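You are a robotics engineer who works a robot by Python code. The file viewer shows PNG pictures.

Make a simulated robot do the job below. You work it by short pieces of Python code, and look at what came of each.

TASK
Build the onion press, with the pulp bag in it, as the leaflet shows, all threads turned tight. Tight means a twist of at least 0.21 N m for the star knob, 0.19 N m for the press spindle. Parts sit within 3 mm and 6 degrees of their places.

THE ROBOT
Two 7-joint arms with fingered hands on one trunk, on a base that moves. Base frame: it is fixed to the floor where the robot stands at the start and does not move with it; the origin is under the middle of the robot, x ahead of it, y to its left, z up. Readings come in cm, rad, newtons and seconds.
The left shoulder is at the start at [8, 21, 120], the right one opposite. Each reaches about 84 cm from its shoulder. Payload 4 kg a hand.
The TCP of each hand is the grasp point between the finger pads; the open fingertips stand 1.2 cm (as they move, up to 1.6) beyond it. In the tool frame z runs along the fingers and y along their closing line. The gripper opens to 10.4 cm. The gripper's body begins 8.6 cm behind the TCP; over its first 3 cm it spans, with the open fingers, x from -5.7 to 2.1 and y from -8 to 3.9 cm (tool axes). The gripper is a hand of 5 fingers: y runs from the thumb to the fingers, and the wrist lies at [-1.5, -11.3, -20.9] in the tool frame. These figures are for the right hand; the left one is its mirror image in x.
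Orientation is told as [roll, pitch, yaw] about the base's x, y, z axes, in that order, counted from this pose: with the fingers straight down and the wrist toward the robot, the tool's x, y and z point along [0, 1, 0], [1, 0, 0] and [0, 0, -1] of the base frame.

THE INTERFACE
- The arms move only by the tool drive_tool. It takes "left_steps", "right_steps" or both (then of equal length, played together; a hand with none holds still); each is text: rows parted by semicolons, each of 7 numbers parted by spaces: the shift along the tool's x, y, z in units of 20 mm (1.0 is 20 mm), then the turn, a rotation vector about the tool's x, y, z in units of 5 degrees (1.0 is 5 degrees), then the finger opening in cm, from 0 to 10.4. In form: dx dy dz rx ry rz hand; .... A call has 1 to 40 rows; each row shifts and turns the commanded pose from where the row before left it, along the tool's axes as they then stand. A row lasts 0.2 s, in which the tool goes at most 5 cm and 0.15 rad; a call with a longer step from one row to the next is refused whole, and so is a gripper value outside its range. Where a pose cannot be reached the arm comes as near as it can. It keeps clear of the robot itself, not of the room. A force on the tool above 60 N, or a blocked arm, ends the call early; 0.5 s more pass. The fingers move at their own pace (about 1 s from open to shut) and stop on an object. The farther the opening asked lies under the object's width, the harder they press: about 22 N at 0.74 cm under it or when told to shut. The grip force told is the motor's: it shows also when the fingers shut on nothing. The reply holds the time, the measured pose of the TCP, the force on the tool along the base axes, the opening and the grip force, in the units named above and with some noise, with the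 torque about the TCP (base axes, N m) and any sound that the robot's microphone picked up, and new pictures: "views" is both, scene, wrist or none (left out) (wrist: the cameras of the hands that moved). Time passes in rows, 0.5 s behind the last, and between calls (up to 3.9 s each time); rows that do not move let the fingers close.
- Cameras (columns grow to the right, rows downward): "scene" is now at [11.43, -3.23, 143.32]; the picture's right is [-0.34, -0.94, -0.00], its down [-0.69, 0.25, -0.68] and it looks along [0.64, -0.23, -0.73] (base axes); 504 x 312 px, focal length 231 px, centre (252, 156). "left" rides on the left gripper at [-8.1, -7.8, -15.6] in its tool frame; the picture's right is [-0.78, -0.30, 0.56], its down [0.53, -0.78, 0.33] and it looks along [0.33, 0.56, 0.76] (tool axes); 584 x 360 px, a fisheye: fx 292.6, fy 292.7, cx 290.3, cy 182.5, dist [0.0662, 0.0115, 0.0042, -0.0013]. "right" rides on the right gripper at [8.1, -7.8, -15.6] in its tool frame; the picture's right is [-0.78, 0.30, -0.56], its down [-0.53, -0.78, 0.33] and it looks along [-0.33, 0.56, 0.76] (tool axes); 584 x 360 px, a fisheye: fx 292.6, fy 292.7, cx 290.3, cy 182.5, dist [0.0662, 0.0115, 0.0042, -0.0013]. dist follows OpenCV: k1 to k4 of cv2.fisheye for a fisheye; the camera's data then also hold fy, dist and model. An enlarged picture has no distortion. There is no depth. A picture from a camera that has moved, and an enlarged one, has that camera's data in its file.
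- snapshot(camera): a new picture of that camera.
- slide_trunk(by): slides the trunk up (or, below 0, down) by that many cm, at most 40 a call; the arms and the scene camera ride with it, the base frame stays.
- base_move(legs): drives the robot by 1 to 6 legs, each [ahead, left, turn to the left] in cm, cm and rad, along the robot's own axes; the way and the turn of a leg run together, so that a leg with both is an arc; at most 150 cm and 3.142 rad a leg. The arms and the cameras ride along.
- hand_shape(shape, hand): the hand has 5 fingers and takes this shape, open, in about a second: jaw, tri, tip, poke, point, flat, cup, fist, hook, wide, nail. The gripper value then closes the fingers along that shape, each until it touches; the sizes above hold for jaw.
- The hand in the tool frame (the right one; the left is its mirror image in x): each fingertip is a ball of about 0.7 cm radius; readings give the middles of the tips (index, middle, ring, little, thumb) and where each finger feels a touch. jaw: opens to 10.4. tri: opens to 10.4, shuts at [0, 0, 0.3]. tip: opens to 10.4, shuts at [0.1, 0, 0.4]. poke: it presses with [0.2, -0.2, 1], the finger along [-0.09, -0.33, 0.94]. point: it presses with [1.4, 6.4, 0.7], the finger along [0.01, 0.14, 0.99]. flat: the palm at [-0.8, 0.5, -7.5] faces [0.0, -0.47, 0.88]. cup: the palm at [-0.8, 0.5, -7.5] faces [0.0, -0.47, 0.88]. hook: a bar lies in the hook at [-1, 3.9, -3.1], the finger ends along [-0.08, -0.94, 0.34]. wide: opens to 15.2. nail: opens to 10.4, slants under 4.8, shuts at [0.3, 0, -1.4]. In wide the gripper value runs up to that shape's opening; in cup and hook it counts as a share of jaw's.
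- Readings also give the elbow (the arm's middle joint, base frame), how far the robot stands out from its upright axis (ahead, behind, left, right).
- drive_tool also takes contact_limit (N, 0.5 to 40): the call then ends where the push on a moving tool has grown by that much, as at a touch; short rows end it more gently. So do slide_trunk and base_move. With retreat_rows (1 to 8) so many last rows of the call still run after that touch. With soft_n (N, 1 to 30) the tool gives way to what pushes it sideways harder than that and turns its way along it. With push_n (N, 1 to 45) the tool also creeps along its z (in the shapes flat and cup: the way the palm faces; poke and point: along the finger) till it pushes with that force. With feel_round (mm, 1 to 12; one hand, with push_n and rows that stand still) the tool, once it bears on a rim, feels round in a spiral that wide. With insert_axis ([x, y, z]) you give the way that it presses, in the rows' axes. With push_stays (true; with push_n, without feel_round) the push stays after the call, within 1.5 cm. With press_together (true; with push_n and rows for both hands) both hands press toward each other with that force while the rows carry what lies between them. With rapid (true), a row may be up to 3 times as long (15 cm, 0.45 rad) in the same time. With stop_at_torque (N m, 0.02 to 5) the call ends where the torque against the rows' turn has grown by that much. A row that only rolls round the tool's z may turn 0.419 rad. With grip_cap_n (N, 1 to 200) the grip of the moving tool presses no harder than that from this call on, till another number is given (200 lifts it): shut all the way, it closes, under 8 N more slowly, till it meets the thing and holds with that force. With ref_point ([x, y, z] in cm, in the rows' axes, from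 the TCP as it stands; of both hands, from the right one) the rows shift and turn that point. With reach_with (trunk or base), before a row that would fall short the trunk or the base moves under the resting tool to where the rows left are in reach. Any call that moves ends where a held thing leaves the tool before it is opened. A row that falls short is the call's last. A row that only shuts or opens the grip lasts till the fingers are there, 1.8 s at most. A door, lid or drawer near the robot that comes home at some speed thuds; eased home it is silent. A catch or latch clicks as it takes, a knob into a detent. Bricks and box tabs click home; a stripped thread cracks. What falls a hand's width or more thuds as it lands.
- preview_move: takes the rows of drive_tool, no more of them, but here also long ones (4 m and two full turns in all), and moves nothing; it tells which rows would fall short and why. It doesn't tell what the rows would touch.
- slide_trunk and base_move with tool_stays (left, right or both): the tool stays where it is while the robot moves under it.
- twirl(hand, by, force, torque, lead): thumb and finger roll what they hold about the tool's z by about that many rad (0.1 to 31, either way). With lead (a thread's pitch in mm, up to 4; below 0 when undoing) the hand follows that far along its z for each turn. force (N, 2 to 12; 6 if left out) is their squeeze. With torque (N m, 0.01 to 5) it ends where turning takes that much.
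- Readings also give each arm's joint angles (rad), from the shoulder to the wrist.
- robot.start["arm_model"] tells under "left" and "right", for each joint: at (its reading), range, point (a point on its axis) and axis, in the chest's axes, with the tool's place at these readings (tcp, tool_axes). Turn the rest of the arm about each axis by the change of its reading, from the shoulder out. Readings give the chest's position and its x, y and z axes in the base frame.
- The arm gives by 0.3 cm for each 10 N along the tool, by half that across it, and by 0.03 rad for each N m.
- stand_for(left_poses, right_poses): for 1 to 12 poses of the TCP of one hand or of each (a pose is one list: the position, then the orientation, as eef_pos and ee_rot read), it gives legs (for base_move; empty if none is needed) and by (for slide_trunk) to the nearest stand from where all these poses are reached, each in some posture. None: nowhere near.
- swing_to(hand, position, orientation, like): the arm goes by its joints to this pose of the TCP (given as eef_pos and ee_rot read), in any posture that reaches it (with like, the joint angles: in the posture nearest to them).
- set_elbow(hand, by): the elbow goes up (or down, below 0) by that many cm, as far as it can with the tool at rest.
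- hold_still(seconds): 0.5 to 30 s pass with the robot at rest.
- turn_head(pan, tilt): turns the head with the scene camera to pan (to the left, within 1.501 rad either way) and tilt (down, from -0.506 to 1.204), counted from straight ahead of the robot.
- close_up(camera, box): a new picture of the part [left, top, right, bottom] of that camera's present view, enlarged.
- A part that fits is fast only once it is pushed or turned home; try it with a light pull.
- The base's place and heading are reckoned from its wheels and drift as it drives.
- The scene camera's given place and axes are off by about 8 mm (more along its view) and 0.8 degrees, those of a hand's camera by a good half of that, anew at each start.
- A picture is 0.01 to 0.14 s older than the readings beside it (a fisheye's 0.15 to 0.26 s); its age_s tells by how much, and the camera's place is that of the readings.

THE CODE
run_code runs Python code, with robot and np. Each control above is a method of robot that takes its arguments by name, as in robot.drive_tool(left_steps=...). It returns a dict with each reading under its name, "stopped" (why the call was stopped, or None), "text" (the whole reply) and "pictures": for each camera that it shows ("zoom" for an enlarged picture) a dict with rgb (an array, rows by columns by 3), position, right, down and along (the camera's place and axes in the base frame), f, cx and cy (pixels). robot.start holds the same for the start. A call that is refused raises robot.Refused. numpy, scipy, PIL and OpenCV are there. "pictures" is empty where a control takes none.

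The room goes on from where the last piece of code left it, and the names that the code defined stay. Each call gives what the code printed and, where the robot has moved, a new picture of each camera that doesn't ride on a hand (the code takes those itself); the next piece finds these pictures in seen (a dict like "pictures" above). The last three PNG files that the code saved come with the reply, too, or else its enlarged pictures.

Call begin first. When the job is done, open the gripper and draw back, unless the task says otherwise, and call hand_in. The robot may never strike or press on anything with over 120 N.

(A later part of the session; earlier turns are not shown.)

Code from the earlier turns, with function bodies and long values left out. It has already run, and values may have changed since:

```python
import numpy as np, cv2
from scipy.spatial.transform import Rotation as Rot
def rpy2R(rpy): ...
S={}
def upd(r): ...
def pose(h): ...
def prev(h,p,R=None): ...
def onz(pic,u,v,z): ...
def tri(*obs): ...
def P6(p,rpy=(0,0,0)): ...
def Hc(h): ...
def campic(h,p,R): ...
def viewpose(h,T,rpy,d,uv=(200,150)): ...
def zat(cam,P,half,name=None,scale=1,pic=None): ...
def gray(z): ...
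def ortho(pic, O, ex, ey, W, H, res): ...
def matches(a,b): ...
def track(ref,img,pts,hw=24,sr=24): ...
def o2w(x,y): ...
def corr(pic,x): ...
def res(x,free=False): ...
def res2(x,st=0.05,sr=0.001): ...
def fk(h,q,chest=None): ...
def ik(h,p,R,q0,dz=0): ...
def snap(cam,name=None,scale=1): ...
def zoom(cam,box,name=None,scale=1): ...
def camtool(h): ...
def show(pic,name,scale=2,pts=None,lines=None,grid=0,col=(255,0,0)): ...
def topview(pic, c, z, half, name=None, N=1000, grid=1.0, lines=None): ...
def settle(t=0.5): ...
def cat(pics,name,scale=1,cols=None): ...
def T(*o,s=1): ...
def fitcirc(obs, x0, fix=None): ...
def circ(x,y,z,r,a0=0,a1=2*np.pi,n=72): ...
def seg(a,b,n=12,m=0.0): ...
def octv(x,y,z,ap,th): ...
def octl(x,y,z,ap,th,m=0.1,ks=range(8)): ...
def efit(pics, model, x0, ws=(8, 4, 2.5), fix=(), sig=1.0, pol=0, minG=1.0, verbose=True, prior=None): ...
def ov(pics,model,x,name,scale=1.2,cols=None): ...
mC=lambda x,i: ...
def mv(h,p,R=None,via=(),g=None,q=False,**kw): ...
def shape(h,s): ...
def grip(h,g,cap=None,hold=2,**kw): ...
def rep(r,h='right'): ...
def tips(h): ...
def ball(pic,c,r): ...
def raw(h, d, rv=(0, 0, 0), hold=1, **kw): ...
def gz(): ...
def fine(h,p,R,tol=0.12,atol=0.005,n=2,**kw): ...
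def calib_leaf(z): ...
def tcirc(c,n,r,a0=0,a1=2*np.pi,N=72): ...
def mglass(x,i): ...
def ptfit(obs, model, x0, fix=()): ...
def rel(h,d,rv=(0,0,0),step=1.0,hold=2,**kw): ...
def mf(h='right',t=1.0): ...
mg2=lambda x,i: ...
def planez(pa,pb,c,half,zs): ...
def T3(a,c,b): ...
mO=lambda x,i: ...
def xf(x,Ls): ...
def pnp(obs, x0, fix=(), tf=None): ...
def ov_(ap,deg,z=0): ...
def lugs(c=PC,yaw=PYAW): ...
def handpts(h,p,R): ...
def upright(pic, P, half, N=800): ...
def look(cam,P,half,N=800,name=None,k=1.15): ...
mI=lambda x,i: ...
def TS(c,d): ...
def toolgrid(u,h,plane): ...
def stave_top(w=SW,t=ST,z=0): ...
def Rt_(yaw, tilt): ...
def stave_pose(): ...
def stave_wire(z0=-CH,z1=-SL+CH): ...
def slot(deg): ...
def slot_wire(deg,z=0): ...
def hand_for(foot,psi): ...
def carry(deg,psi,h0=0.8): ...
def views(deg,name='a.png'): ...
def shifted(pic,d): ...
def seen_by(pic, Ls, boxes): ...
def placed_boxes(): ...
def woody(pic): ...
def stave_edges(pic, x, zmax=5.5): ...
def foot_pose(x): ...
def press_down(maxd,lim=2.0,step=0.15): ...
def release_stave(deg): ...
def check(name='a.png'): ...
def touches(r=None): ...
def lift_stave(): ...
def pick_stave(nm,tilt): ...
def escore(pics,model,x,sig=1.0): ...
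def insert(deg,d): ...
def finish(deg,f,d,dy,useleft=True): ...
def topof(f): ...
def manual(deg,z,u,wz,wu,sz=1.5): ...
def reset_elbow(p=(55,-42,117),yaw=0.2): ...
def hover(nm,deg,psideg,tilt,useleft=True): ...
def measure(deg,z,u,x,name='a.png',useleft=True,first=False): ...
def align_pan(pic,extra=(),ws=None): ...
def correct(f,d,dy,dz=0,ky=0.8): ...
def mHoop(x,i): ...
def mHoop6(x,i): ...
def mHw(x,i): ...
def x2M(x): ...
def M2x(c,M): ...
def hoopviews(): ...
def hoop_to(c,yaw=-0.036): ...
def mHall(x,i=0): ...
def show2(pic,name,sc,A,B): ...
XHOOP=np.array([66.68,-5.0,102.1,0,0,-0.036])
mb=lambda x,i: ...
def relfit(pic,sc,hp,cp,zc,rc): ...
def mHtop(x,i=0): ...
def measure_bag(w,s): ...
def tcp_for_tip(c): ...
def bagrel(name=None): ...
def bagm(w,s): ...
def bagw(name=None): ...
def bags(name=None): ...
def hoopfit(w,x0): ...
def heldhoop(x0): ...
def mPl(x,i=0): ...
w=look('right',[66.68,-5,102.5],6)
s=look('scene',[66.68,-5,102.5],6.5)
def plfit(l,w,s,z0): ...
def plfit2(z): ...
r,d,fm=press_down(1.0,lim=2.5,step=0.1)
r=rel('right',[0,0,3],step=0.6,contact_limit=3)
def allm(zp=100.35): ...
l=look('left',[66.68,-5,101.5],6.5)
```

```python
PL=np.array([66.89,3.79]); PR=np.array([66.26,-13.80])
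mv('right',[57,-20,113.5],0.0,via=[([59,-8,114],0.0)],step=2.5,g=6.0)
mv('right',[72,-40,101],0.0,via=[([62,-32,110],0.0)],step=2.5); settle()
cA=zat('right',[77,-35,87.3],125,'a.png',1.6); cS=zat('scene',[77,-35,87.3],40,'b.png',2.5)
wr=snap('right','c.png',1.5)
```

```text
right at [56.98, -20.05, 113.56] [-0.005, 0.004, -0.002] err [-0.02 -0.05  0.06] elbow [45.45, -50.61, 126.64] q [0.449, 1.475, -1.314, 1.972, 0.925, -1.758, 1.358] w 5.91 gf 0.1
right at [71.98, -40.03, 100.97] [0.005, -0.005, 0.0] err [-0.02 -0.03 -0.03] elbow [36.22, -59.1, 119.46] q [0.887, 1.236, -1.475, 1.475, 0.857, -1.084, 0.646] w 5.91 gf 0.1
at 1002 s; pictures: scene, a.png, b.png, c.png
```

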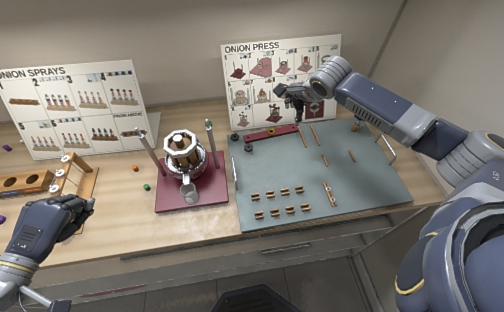

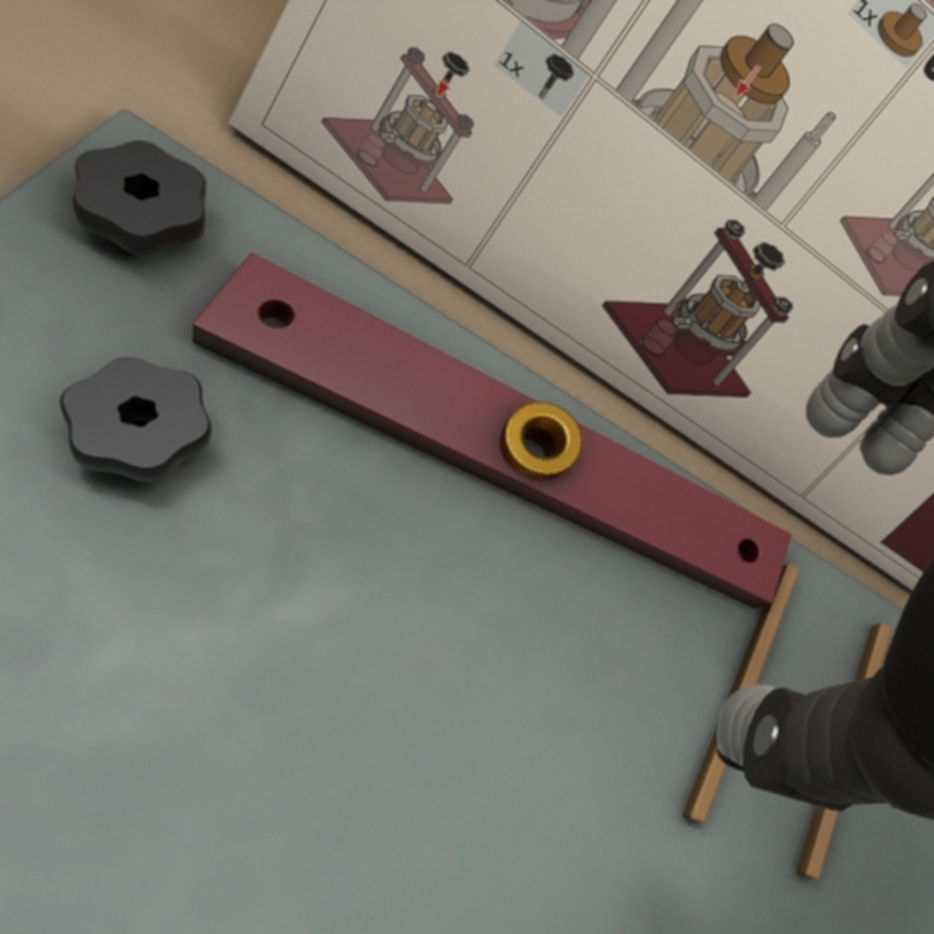

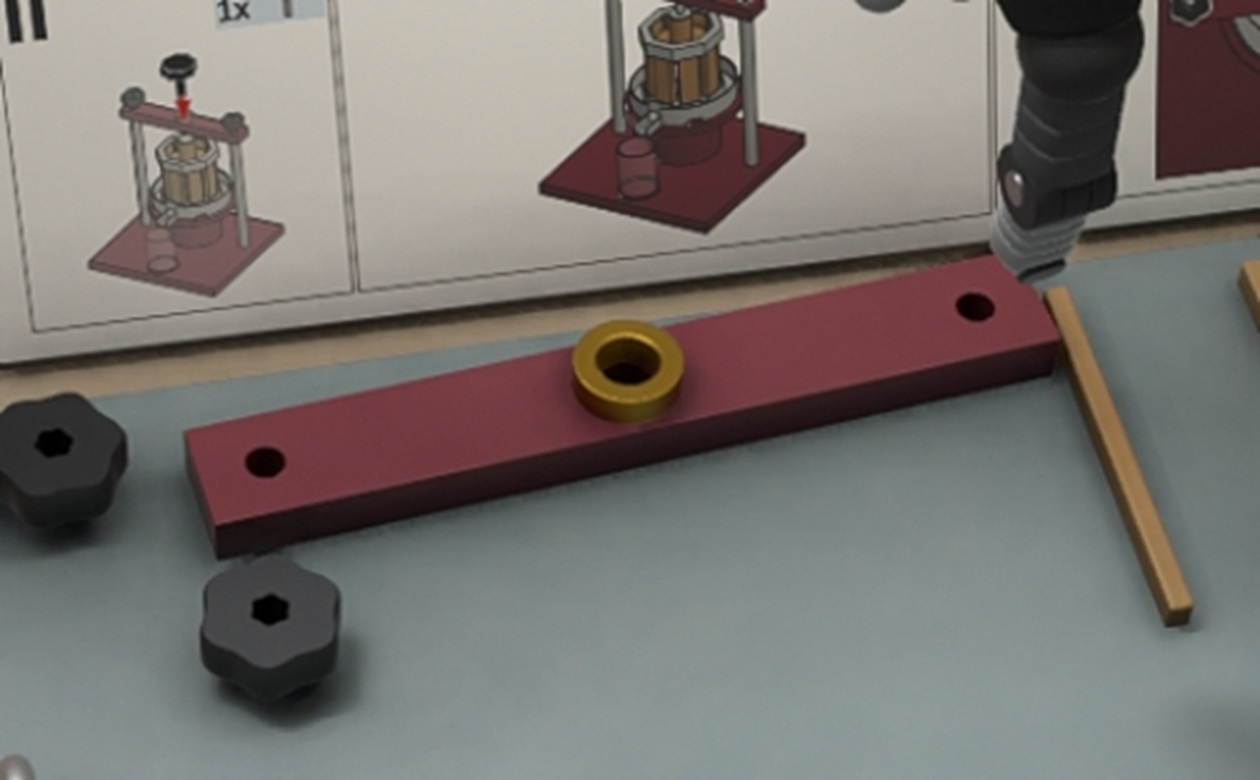

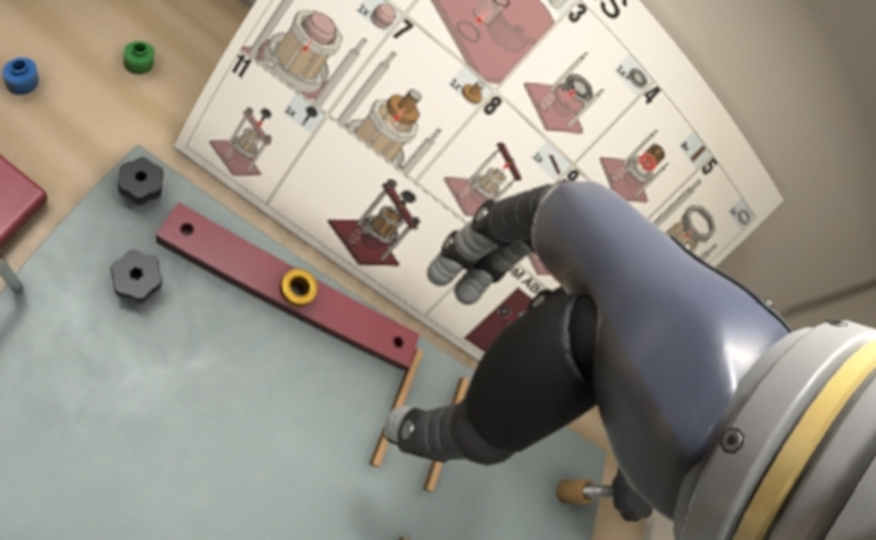

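```python
def T2(a,b): 
    P,e=tri((cA,a[0]/1.6,a[1]/1.6),(cS,b[0]/2.5,b[1]/2.5)); return np.r_[P,e.max()]
for nm,a,b in (('FL',(252,254),(184,432)),('NL',(193,324),(216,525)),('NLb',(194,341),(219,558)),('NR',(774,597),(1059,337)),('hL',(276,314),(265,462)),('hR',(748,550),(975,307)),('nut',(542,438),(628,359)),('k1',(142,187),(54,443)),('k2',(138,411),(270,609))):
    print(nm,T2(a,b))
for z in (87.3,87.4):
    Q=np.array([onz(cA,u/1.6,v/1.6,z) for u,v in ((252,254),(193,324),(791,534),(774,597),(276,314),(748,550))]); print(Q,np.linalg.norm(Q[4]-Q[5]),np.linalg.norm(Q[0]-Q[1]),np.linalg.norm(Q[0]-Q[2]))
zz=zat('right',[76.3,-26.3,87.3],25,'a.png',1.2); zn=zat('right',[77,-35,87.9],25,'b.png',1.2)
```

```text
FL [ 77.796 -24.443  87.391   0.054]
NL [ 74.853 -24.657  87.465   0.072]
NLb [ 74.879 -24.687  86.219   0.077]
NR [ 77.033 -45.593  86.723   0.029]
hL [ 76.413 -26.102  87.52    0.058]
hR [ 77.962 -43.689  87.192   0.057]
nut [ 76.897 -34.767  88.572   0.075]
k1 [ 77.469 -21.373  88.112   0.063]
k2 [ 71.736 -25.332  88.095   0.075]
[[ 77.886 -24.379  87.3  ]
 [ 74.971 -24.559  87.3  ]
 [ 79.467 -45.053  87.3  ]
 [ 76.767 -45.296  87.3  ]
 [ 76.555 -26.013  87.3  ]
 [ 77.9   -43.584  87.3  ]] 17.622840118615056 2.9205053366792075 20.734061298041045
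[[ 77.837 -24.405  87.4  ]
 [ 74.932 -24.584  87.4  ]
 [ 79.413 -45.008  87.4  ]
 [ 76.723 -45.25   87.4  ]
 [ 76.511 -26.033  87.4  ]
 [ 77.852 -43.544  87.4  ]] 17.562233661608 2.9104614686116927 20.662755084843663
at 1002 s; pictures: a.png, b.png
```

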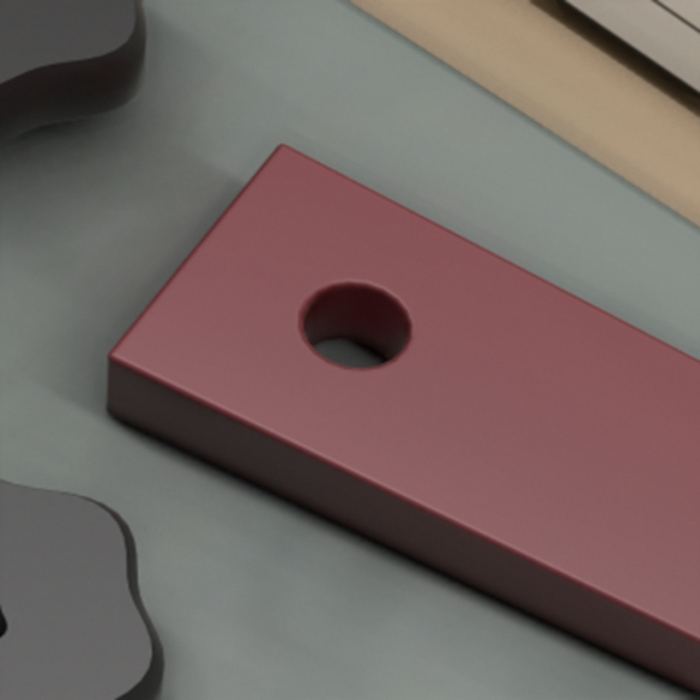

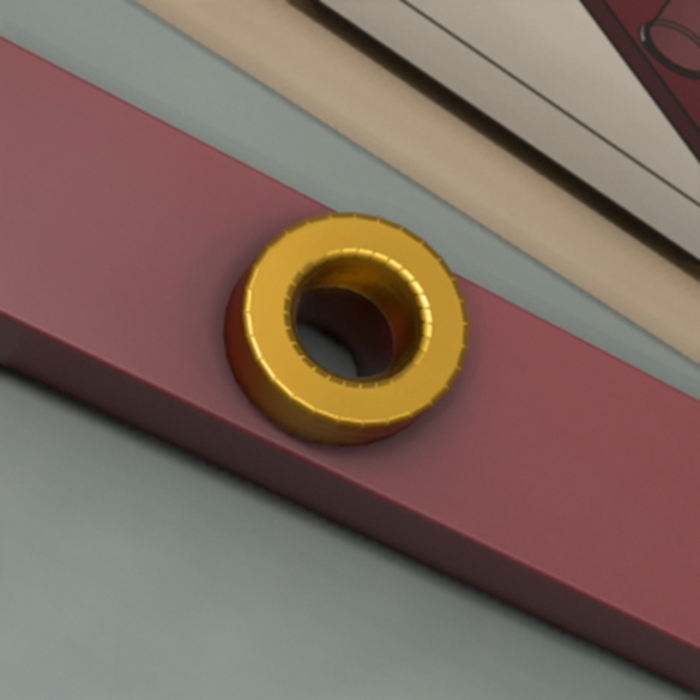

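```python
def barm(hl=10.35,hw=1.45,rh=0.5,hn=0.8,rn=1.25,ri=0.72):
    return [seg([hw,-hl,0],[hw,-2,0],10,0.03),seg([hw,2,0],[hw,hl,0],10,0.03),seg([-hw,-hl,0],[-hw,hl,0],24,0.02),seg([-hw,hl,0],[hw,hl,0],8,0.1),seg([-hw,-hl,0],[hw,-hl,0],8,0.1),circ(0,8.8,0,rh,n=24),circ(0,-8.8,0,rh,n=24),circ(0,0,hn,rn,n=36),circ(0,0,hn,ri,n=24)]
mB=lambda x,i:xf(x[:6],barm(*x[6:]))
xB=efit([cA],mB,[77.2,-34.8,87.33,0,0,0.076,10.35,1.45,0.5,0.8,1.25,0.72],ws=(5,3,2),fix=(3,4))
xh_=efit([zz],lambda x,i:[circ(x[0],x[1],87.33,x[2])],[76.54,-26.02,0.5],ws=(20,10,5))
show(cA,'a.png',1.6,lines=mB(xB,0))
xn=efit([zn],lambda x,i:[circ(x[0],x[1],x[2],x[3]),circ(x[0],x[1],x[2],x[4]),circ(x[0],x[1],87.33,x[3],1.6,3.9)],[77.2,-34.8,88.1,1.25,0.72],ws=(20,10,5))
show(zn,'b.png',1.2,lines=[circ(xn[0],xn[1],xn[2],xn[3]),circ(xn[0],xn[1],xn[2],xn[4]),circ(xn[0],xn[1],87.33,xn[3])])
```

```text
fit [ 77.181 -34.821  87.388   0.      0.      0.075  10.358   1.488   0.466   0.747   1.27    0.772] n 166 med px 0.23 inl 0.99
fit [ 76.554 -26.023   0.497] n 72 med px 0.49 inl 0.88
fit [ 77.156 -34.801  88.226   1.244   0.796] n 216 med px 0.84 inl 0.63
at 1002 s; pictures: a.png, b.png
```

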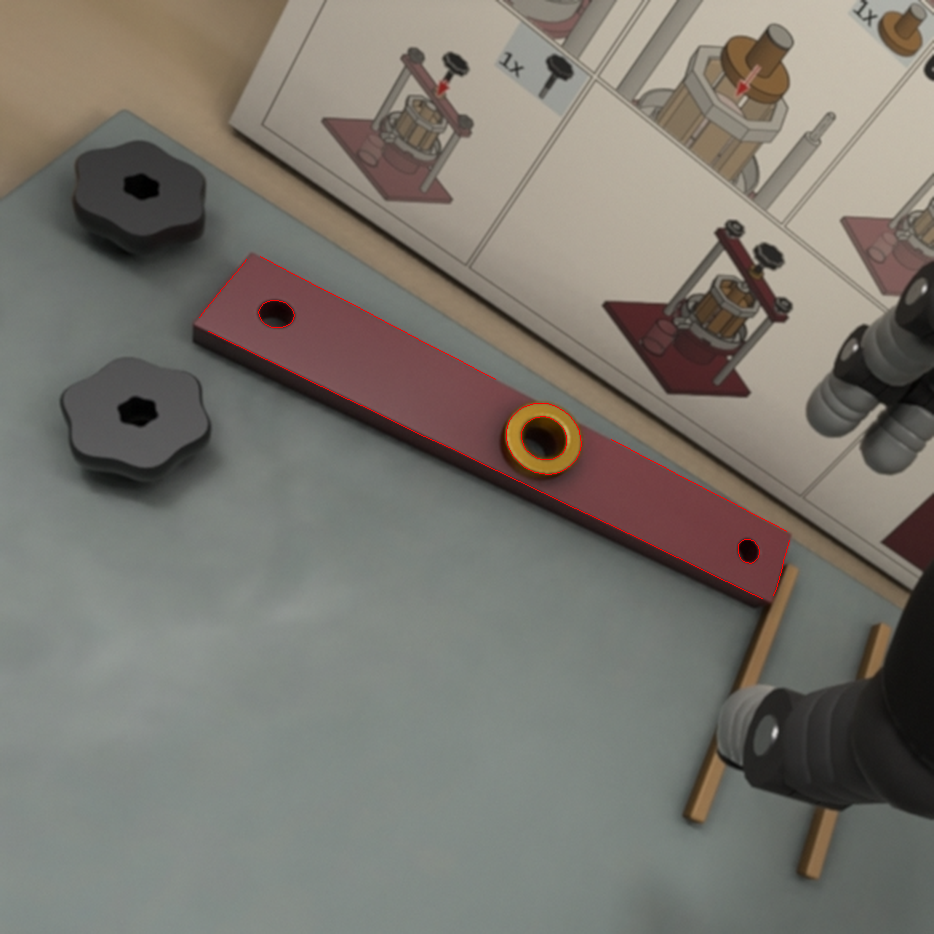

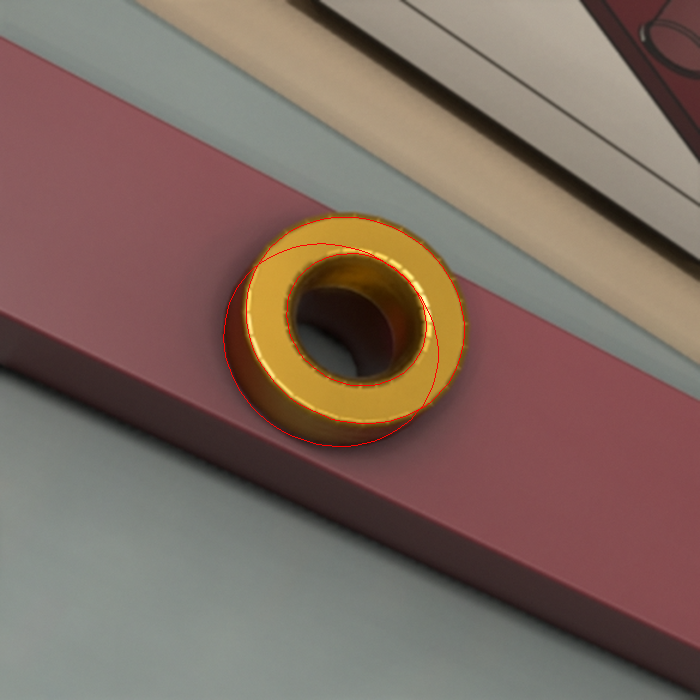

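```python
print(onz(cA,229/1.6,127/1.6,85.25),onz(cA,700/1.6,446/1.6,85.25),onz(cA,480/1.6,340/1.6,86.2))
P,e=tri((cA,470/1.6,266/1.6),(cS,357/2.5,291/2.5)); print(P,e)
P,e=tri((cA,457/1.6,63/1.6),(cS,178/2.5,66/2.5)); print(P,e)
prev('right',[77.15,-34.82,87.5],rpy2R([0,0,0.075]))
mv('right',[77.1,-34.82,91],0.075,g=4.6,via=[([76,-35,97],0.075)],step=1.2,contact_limit=4); settle()
cB=zat('right',[77,-35,87.3],150)
mB=lambda x,i:xf(x[:6],[barm(10.36,1.49,0.48,0.8,1.27,0.77)[k] for k in (1,3,5,7,8)]+[seg([-1.49,1,0],[-1.49,10.36,0],12,0.02)])
xB2=efit([cB],mB,[77.18,-34.82,87.39,0,0,0.075],ws=(8,5,3,2),fix=(3,4))
show(cB,'a.png',1.6,lines=mB(xB2,0)); print(tips('right'))
```

```text
[ 82.568 -20.6    85.25 ] [ 81.844 -40.691  85.25 ] [ 80.131 -31.288  86.2  ]
[ 82.649 -29.538  85.948] [0.06 0.06]
[ 85.632 -25.842  91.398] [0.052 0.052]
every row is in reach
right fingertips at the last pose, as now bent (base frame): [[80.8, -33.6, 87.1], [80.9, -35.3, 87.1], [76.7, -37.2, 93.2], [76.6, -38.4, 93.8], [73.3, -35.0, 87.3]]
right at [77.19, -34.75, 90.98] [-0.003, 0.003, 0.074] err [ 0.09  0.07 -0.02] elbow [40.5, -52.83, 116.25] q [0.611, 1.112, -1.522, 1.086, 0.792, -0.833, 0.586] w 4.52 gf 0.2
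fit [ 77.032 -34.847  87.454   0.      0.      0.075] n 114 med px 0.25 inl 0.98
[[ 80.221 -33.725  90.628]
 [ 80.227 -35.439  90.604]
 [ 76.697 -37.358  96.51 ]
 [ 76.622 -38.344  97.133]
 [ 74.069 -35.003  90.739]]
at 1009 s; pictures: scene, a.png
```

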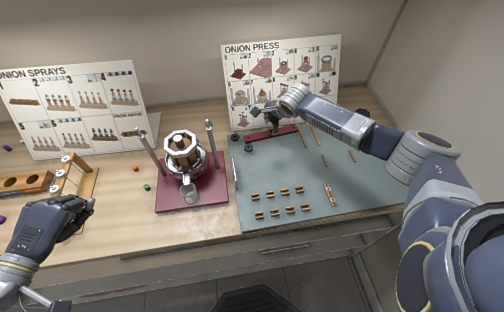

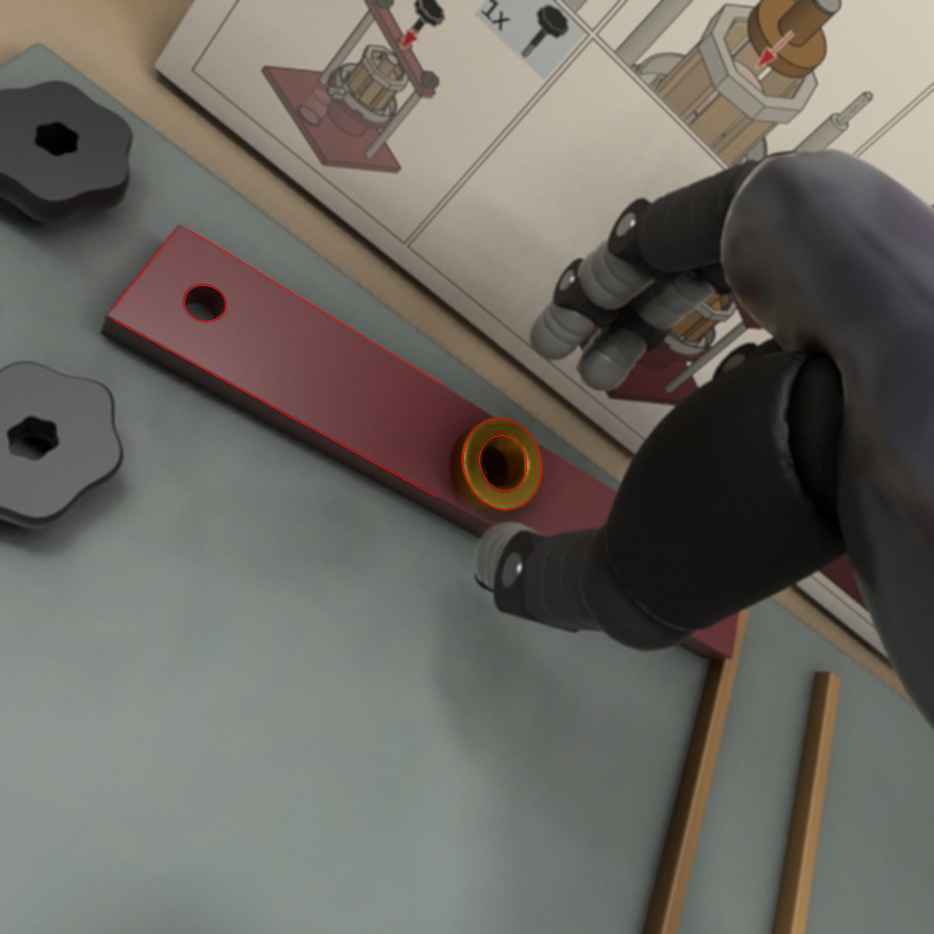

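```python
mv('right',[77.0,-34.85,88.2],0.075,g=3.9,step=0.7,contact_limit=3)
r,d,fm=press_down(1.0,lim=2.5,step=0.1); print(pose('right')[0]); rep(r)
grip('right',2.6,cap=4,hold=4)
grip('right',1.8,cap=12,hold=4)
print(tips('right'))
cB=zat('right',[77,-35,87.3],150); xB2=efit([cB],mB,xB2,ws=(8,5,3,2),fix=(3,4)); show(cB,'a.png',1.6,lines=mB(xB2,0))
look('scene',[77,-35,88],5,name='b.png');
```

```text
right at [77.01, -34.93, 88.24] [-0.005, -0.002, 0.072] err [ 0.01 -0.08  0.04] elbow [40.33, -52.39, 114.74] q [0.604, 1.058, -1.529, 1.04, 0.747, -0.775, 0.586] w 3.97 gf 0.1
went 0.95 stopped F [-0.04  0.16  0.35]
[ 77.   -35.    87.29]
right_eef_pos: [77.03, -35.01, 87.3] | right_ee_rot: [-0.005, -0.002, 0.072] | right_contact_force: [0.2, 0.0, -0.7] | right_torque: [-0.03, 0.0, 0.0] | right_width: 3.94 | right_grip_force: 0.0 | right_fingertips: [[0.83, 2.58, 0.44], [-0.85, 2.71, 0.37], [-2.57, -0.71, -5.49], [-3.54, -0.81, -6.21], [0.02, -2.71, 0.32]] | stopped in row 10 (right hand): the force on the tool changed by as much as was asked; the commanded pose now lies on the row's line, as far along as the tool got
right_eef_pos: [77.04, -35.0, 87.28] | right_ee_rot: [-0.005, -0.004, 0.072] | right_contact_force: [1.4, 0.0, -1.2] | right_mean force: [0.75, -0.18, 0.32] | right_torque: [0.01, -0.05, -0.04] | right_width: 2.88 | right_grip_force: 3.7 | right_fingertips: [[0.91, 2.13, 0.45], [-0.86, 2.18, 0.28], [-2.4, -0.62, -6.2], [-3.62, -0.62, -6.81], [0.05, -2.09, 0.34]] | right_touch: [[0.88, 1.52, 0.38], [-0.88, 1.64, 0.27], -, -, [0.03, -1.38, 0.25]]
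right_eef_pos: [77.06, -35.0, 87.28] | right_ee_rot: [-0.005, -0.004, 0.072] | right_contact_force: [1.4, 0.5, 0.4] | right_mean force: [1.42, 0.01, -0.07] | right_torque: [-0.01, -0.04, 0.02] | right_width: 2.78 | right_grip_force: 11.8 | right_fingertips: [[0.97, 1.96, 0.5], [-0.91, 2.16, 0.31], [-2.47, -0.54, -6.42], [-3.73, -0.49, -7.01], [-0.03, -2.02, 0.15]] | right_touch: [[0.98, 1.62, 0.42], [-0.87, 1.6, 0.22], -, -, [0.02, -1.39, 0.16]]
[[ 78.947 -33.894  86.783]
 [ 79.281 -35.754  86.983]
 [ 76.671 -37.472  93.71 ]
 [ 76.809 -38.723  94.307]
 [ 75.048 -35.176  87.122]]
fit [ 77.175 -34.867  87.423   0.      0.      0.077] n 113 med px 0.31 inl 0.96
at 1018 s; pictures: scene, a.png, b.png
```

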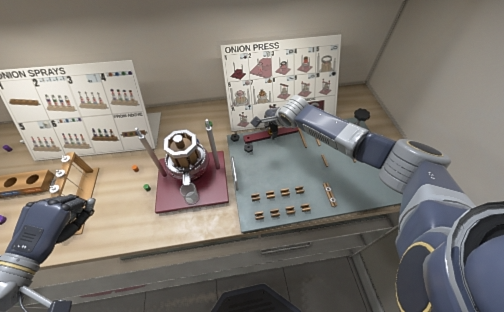

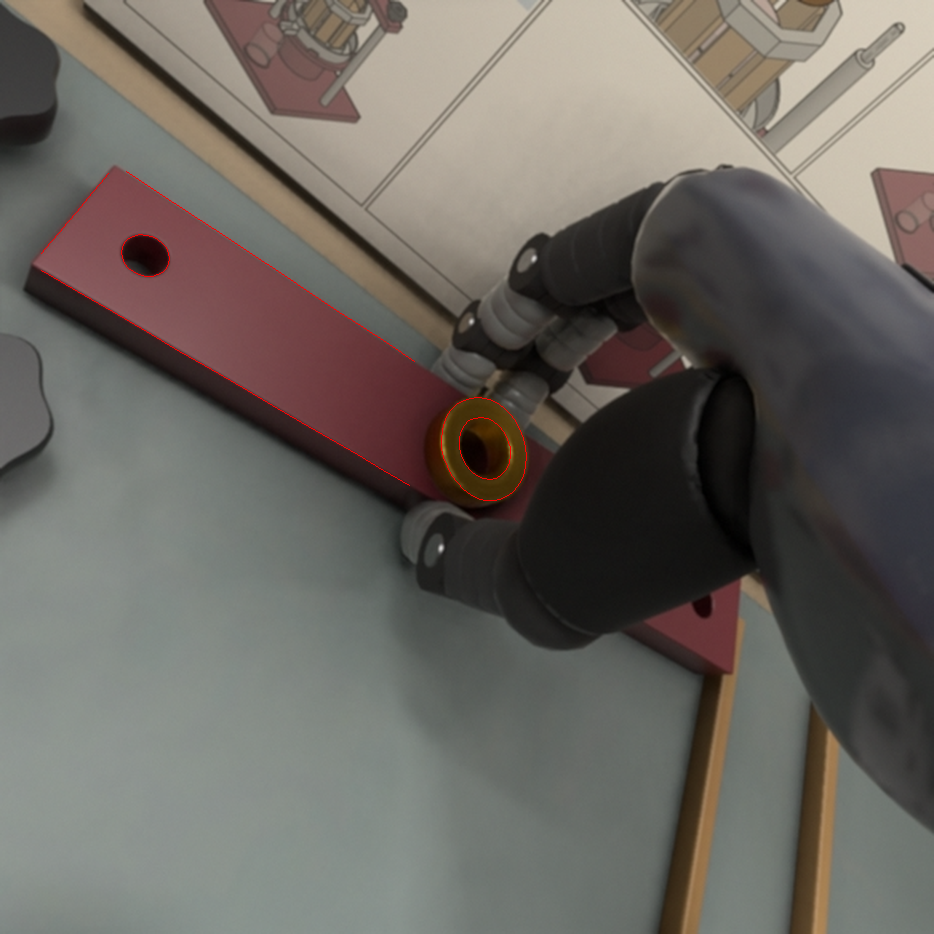

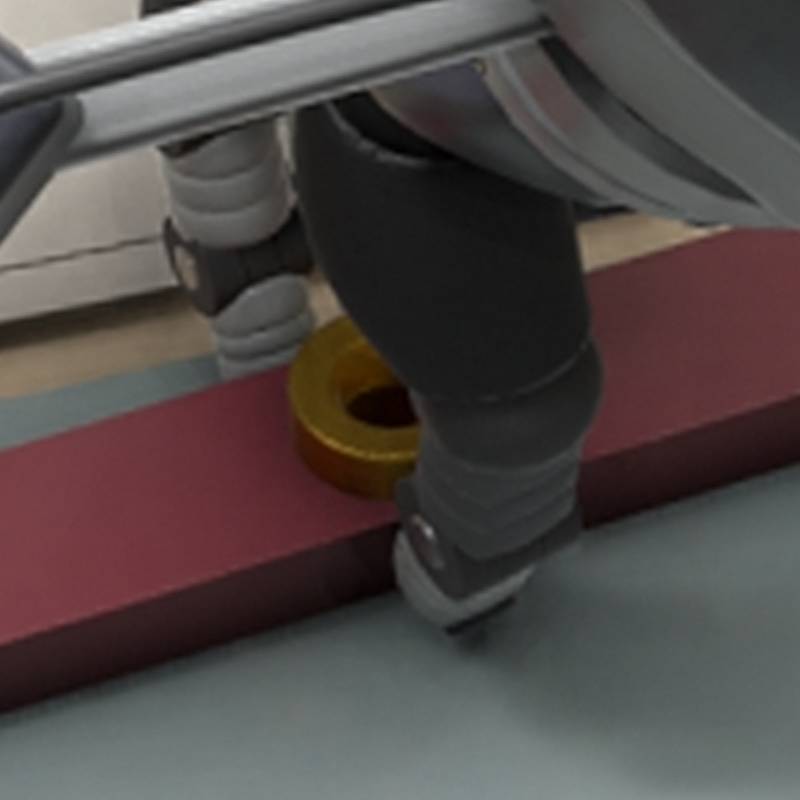

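```python
r=rel('right',[0.05,0.05,1.0],step=0.25); rep(r); print(mf()); print(S['right_torque'])
def barfit(x0,half=150,name='a.png'):
    p,R=pose('right'); c=zat('right',p+R@np.array([1.0,0,0]),half)
    mB=lambda x,i:xf(x[:6],[barm(10.36,1.49,0.48,0.8,1.27,0.77)[k] for k in (1,3,5,7,8)]+[seg([-1.49,2.2,0],[-1.49,10.36,0],12,0.02),seg([-1.49,2.2,-1.2],[-1.49,10.36,-1.2],12,0.02),seg([-1.49,-10.3,0],[-1.49,-7,0],6,0.02),seg([-1.49,-10.36,0],[1.0,-10.36,0],6,0.1)])
    x=efit([c],mB,x0,ws=(10,6,3,2)); show(c,name,1.6,lines=mB(x,0)); return x,c
xB3,c=barfit(xB2+[0,0,1,0,0,0])
p,R=pose('right'); BC=R.T@(xB3[:3]-p); BM=R.T@x2M(xB3); print(BC)
```

```text
right_eef_pos: [76.81, -34.88, 88.4] | right_ee_rot: [-0.005, -0.002, 0.072] | right_contact_force: [-0.9, 0.0, -6.0] | right_mean force: [-0.5, -0.31, -5.79] | right_torque: [0.02, 0.05, -0.02] | right_width: 2.69 | right_grip_force: 12.2 | right_fingertips: [[0.97, 1.96, 0.5], [-0.95, 2.08, 0.39], [-2.47, -0.54, -6.42], [-3.73, -0.49, -7.01], [-0.07, -1.99, 0.31]] | right_touch: [[0.94, 1.5, 0.37], [-0.87, 1.43, 0.42], -, -, [0.01, -1.56, 0.3]]
[ 0.12 -0.15 -5.46]
[0.01, -0.03, -0.02]
fit [ 77.006 -34.795  88.423   0.009   0.024   0.083] n 137 med px 0.30 inl 0.84
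[ 0.015 -0.003  0.027]
at 1020 s; pictures: scene, a.png
```

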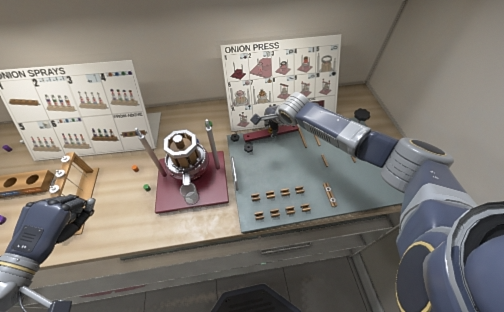

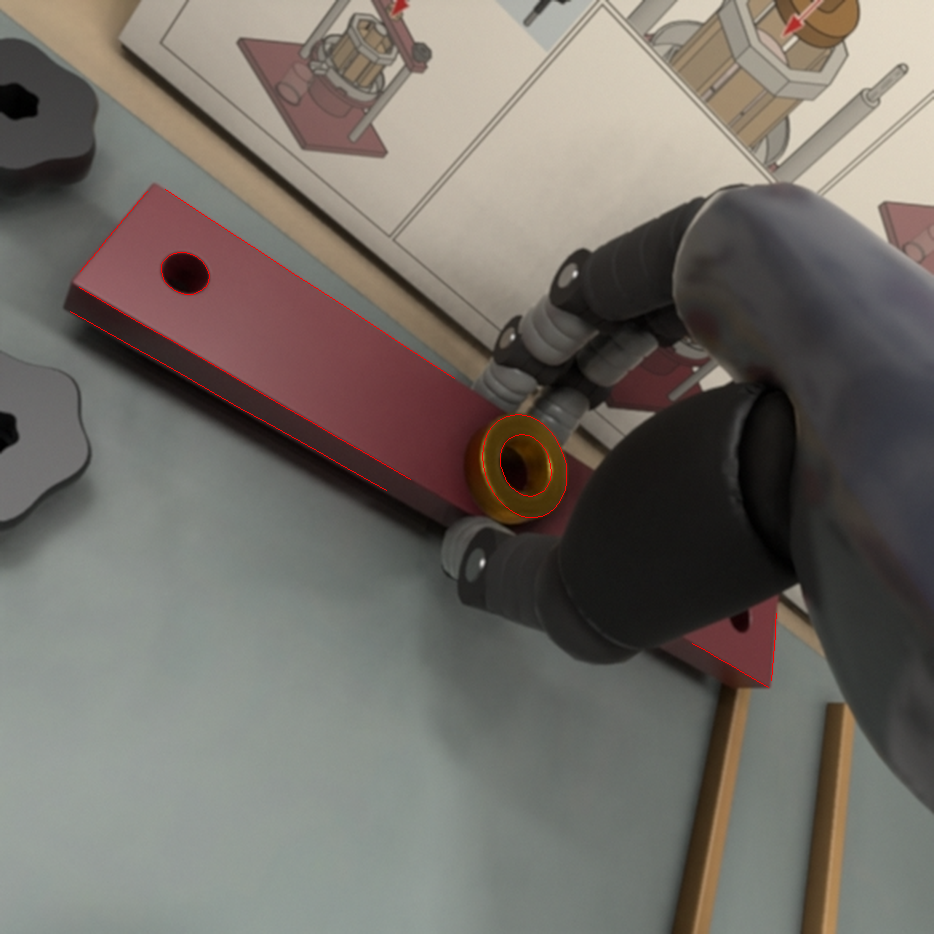

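```python
grip('right',1.0,cap=22,hold=4)
def inhand(name='a.png'):
    global BC,BM
    p,R=pose('right'); x,c=barfit(M2x(p+R@BC,R@BM),name=name); BC=R.T@(x[:3]-p); BM=R.T@x2M(x); print('BC',BC,'rv',Rot.from_matrix(rpy2R([0,0,0])@BM).as_rotvec()); return x,c
inhand(); rep(upd(robot.hold_still(seconds=15))); inhand()
look('left',pose('right')[0],5,name='b.png');
```

```text
right_eef_pos: [77.0, -34.81, 88.44] | right_ee_rot: [-0.005, -0.002, 0.072] | right_contact_force: [0.5, -0.8, -5.4] | right_mean force: [-0.06, 0.27, -5.26] | right_torque: [-0.01, -0.01, -0.01] | right_width: 2.3 | right_grip_force: 22.4 | right_fingertips: [[0.88, 1.96, 0.42], [-0.87, 1.91, 0.3], [-2.47, -0.54, -6.42], [-3.73, -0.49, -7.01], [0.1, -1.97, 0.33]] | right_touch: [[0.88, 1.49, 0.36], [-0.83, 1.52, 0.29], -, -, [0.06, -1.56, 0.29]]
fit [ 76.968 -34.742  88.35   -0.014   0.008   0.062] n 133 med px 0.29 inl 0.86
BC [ 0.071 -0.027  0.089] rv [-0.008  0.011 -0.01 ]
right_eef_pos: [77.0, -34.81, 88.44] | right_ee_rot: [-0.005, -0.002, 0.072] | right_contact_force: [0.7, -0.3, -5.1] | right_mean force: [0.07, -0.08, -5.52] | right_torque: [0.0, 0.0, 0.01] | right_width: 2.21 | right_grip_force: 21.9 | right_fingertips: [[0.81, 1.95, 0.34], [-0.92, 1.86, 0.38], [-2.47, -0.54, -6.42], [-3.73, -0.49, -7.01], [-0.07, -2.0, 0.23]] | right_touch: [[0.79, 1.52, 0.42], [-0.88, 1.55, 0.43], -, -, [0.01, -1.49, 0.28]]
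fit [ 76.966 -34.802  88.338   0.002   0.021   0.082] n 133 med px 0.30 inl 0.86
BC [ 0.011 -0.034  0.102] rv [0.008 0.022 0.01 ]
at 1036 s; pictures: scene, a.png, b.png
```

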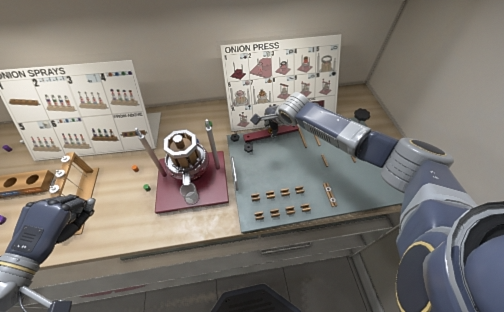

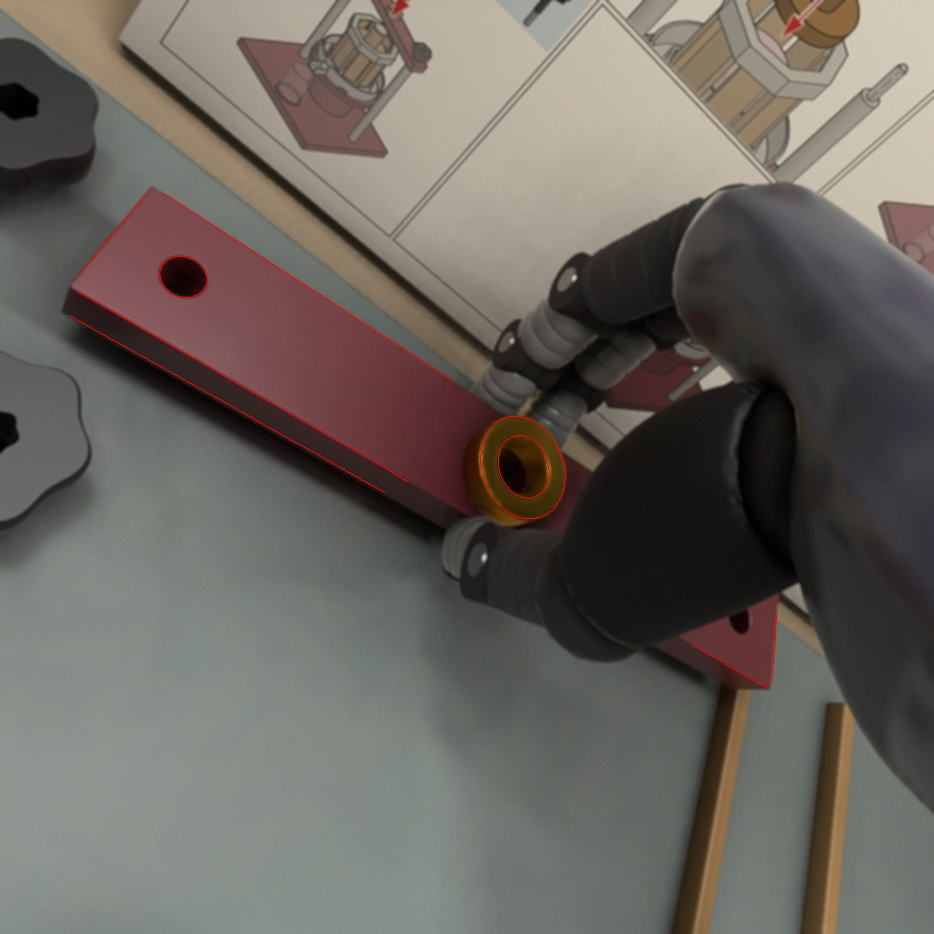

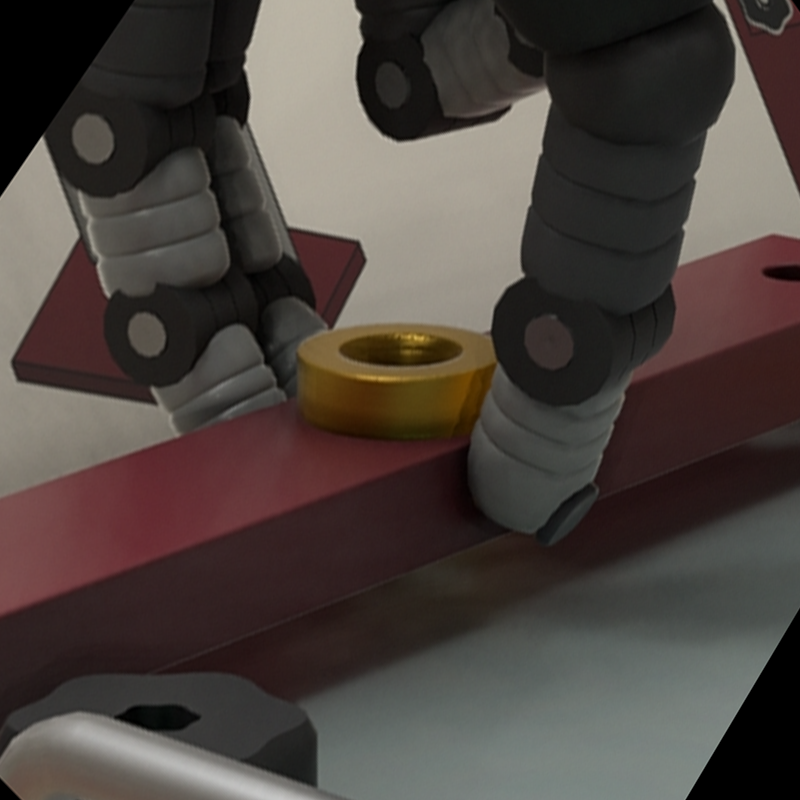

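```python
print(T2((696,819),(1178,610)))
for uv in ((696,817),(791,568),(811,872),(882,627)): print(onz(cA,uv[0]/1.6,uv[1]/1.6,86.7))
zs=look('scene',[75,-49,86.5],9,name='a.png')
```

```text
[ 68.688 -45.75   86.567   0.023]
[ 68.719 -45.638  86.7  ]
[ 78.483 -45.84   86.7  ]
[ 68.67  -50.617  86.7  ]
[ 78.314 -50.719  86.7  ]
at 1036 s; pictures: a.png
```

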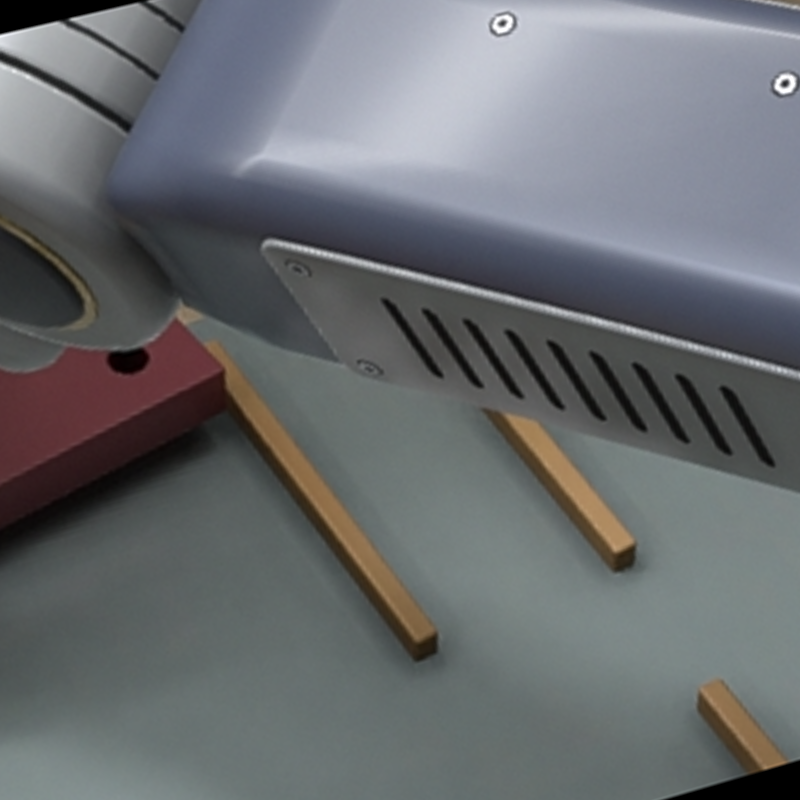

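```python
mv('right',[73.6,-48.2,88.9],0.0,via=[([77,-34.9,88.9],0.072),([76,-39,88.9],0.05)],step=0.8,astep=0.03)
x,c=inhand()
print(x, tips('right'))
look('scene',[73.6,-48.2,87],7,name='b.png');
```

```text
right at [73.57, -48.28, 88.92] [0.001, 0.0, 0.004] err [-0.03 -0.08  0.02] elbow [33.55, -57.96, 114.91] q [0.939, 1.056, -1.545, 1.126, 0.894, -0.75, 0.323] w 2.18 gf 21.8
fit [ 73.506 -48.145  88.981   0.011   0.034  -0.   ] n 136 med px 0.25 inl 0.93
BC [ 0.135 -0.063 -0.061] rv [ 0.01   0.034 -0.004]
[ 73.506 -48.145  88.981   0.011   0.034  -0.   ] [[ 75.517 -47.462  88.581]
 [ 75.434 -49.192  88.539]
 [ 73.04  -50.759  95.338]
 [ 73.095 -52.019  95.926]
 [ 71.59  -48.208  88.53 ]]
at 1041 s; pictures: scene, a.png, b.png
```

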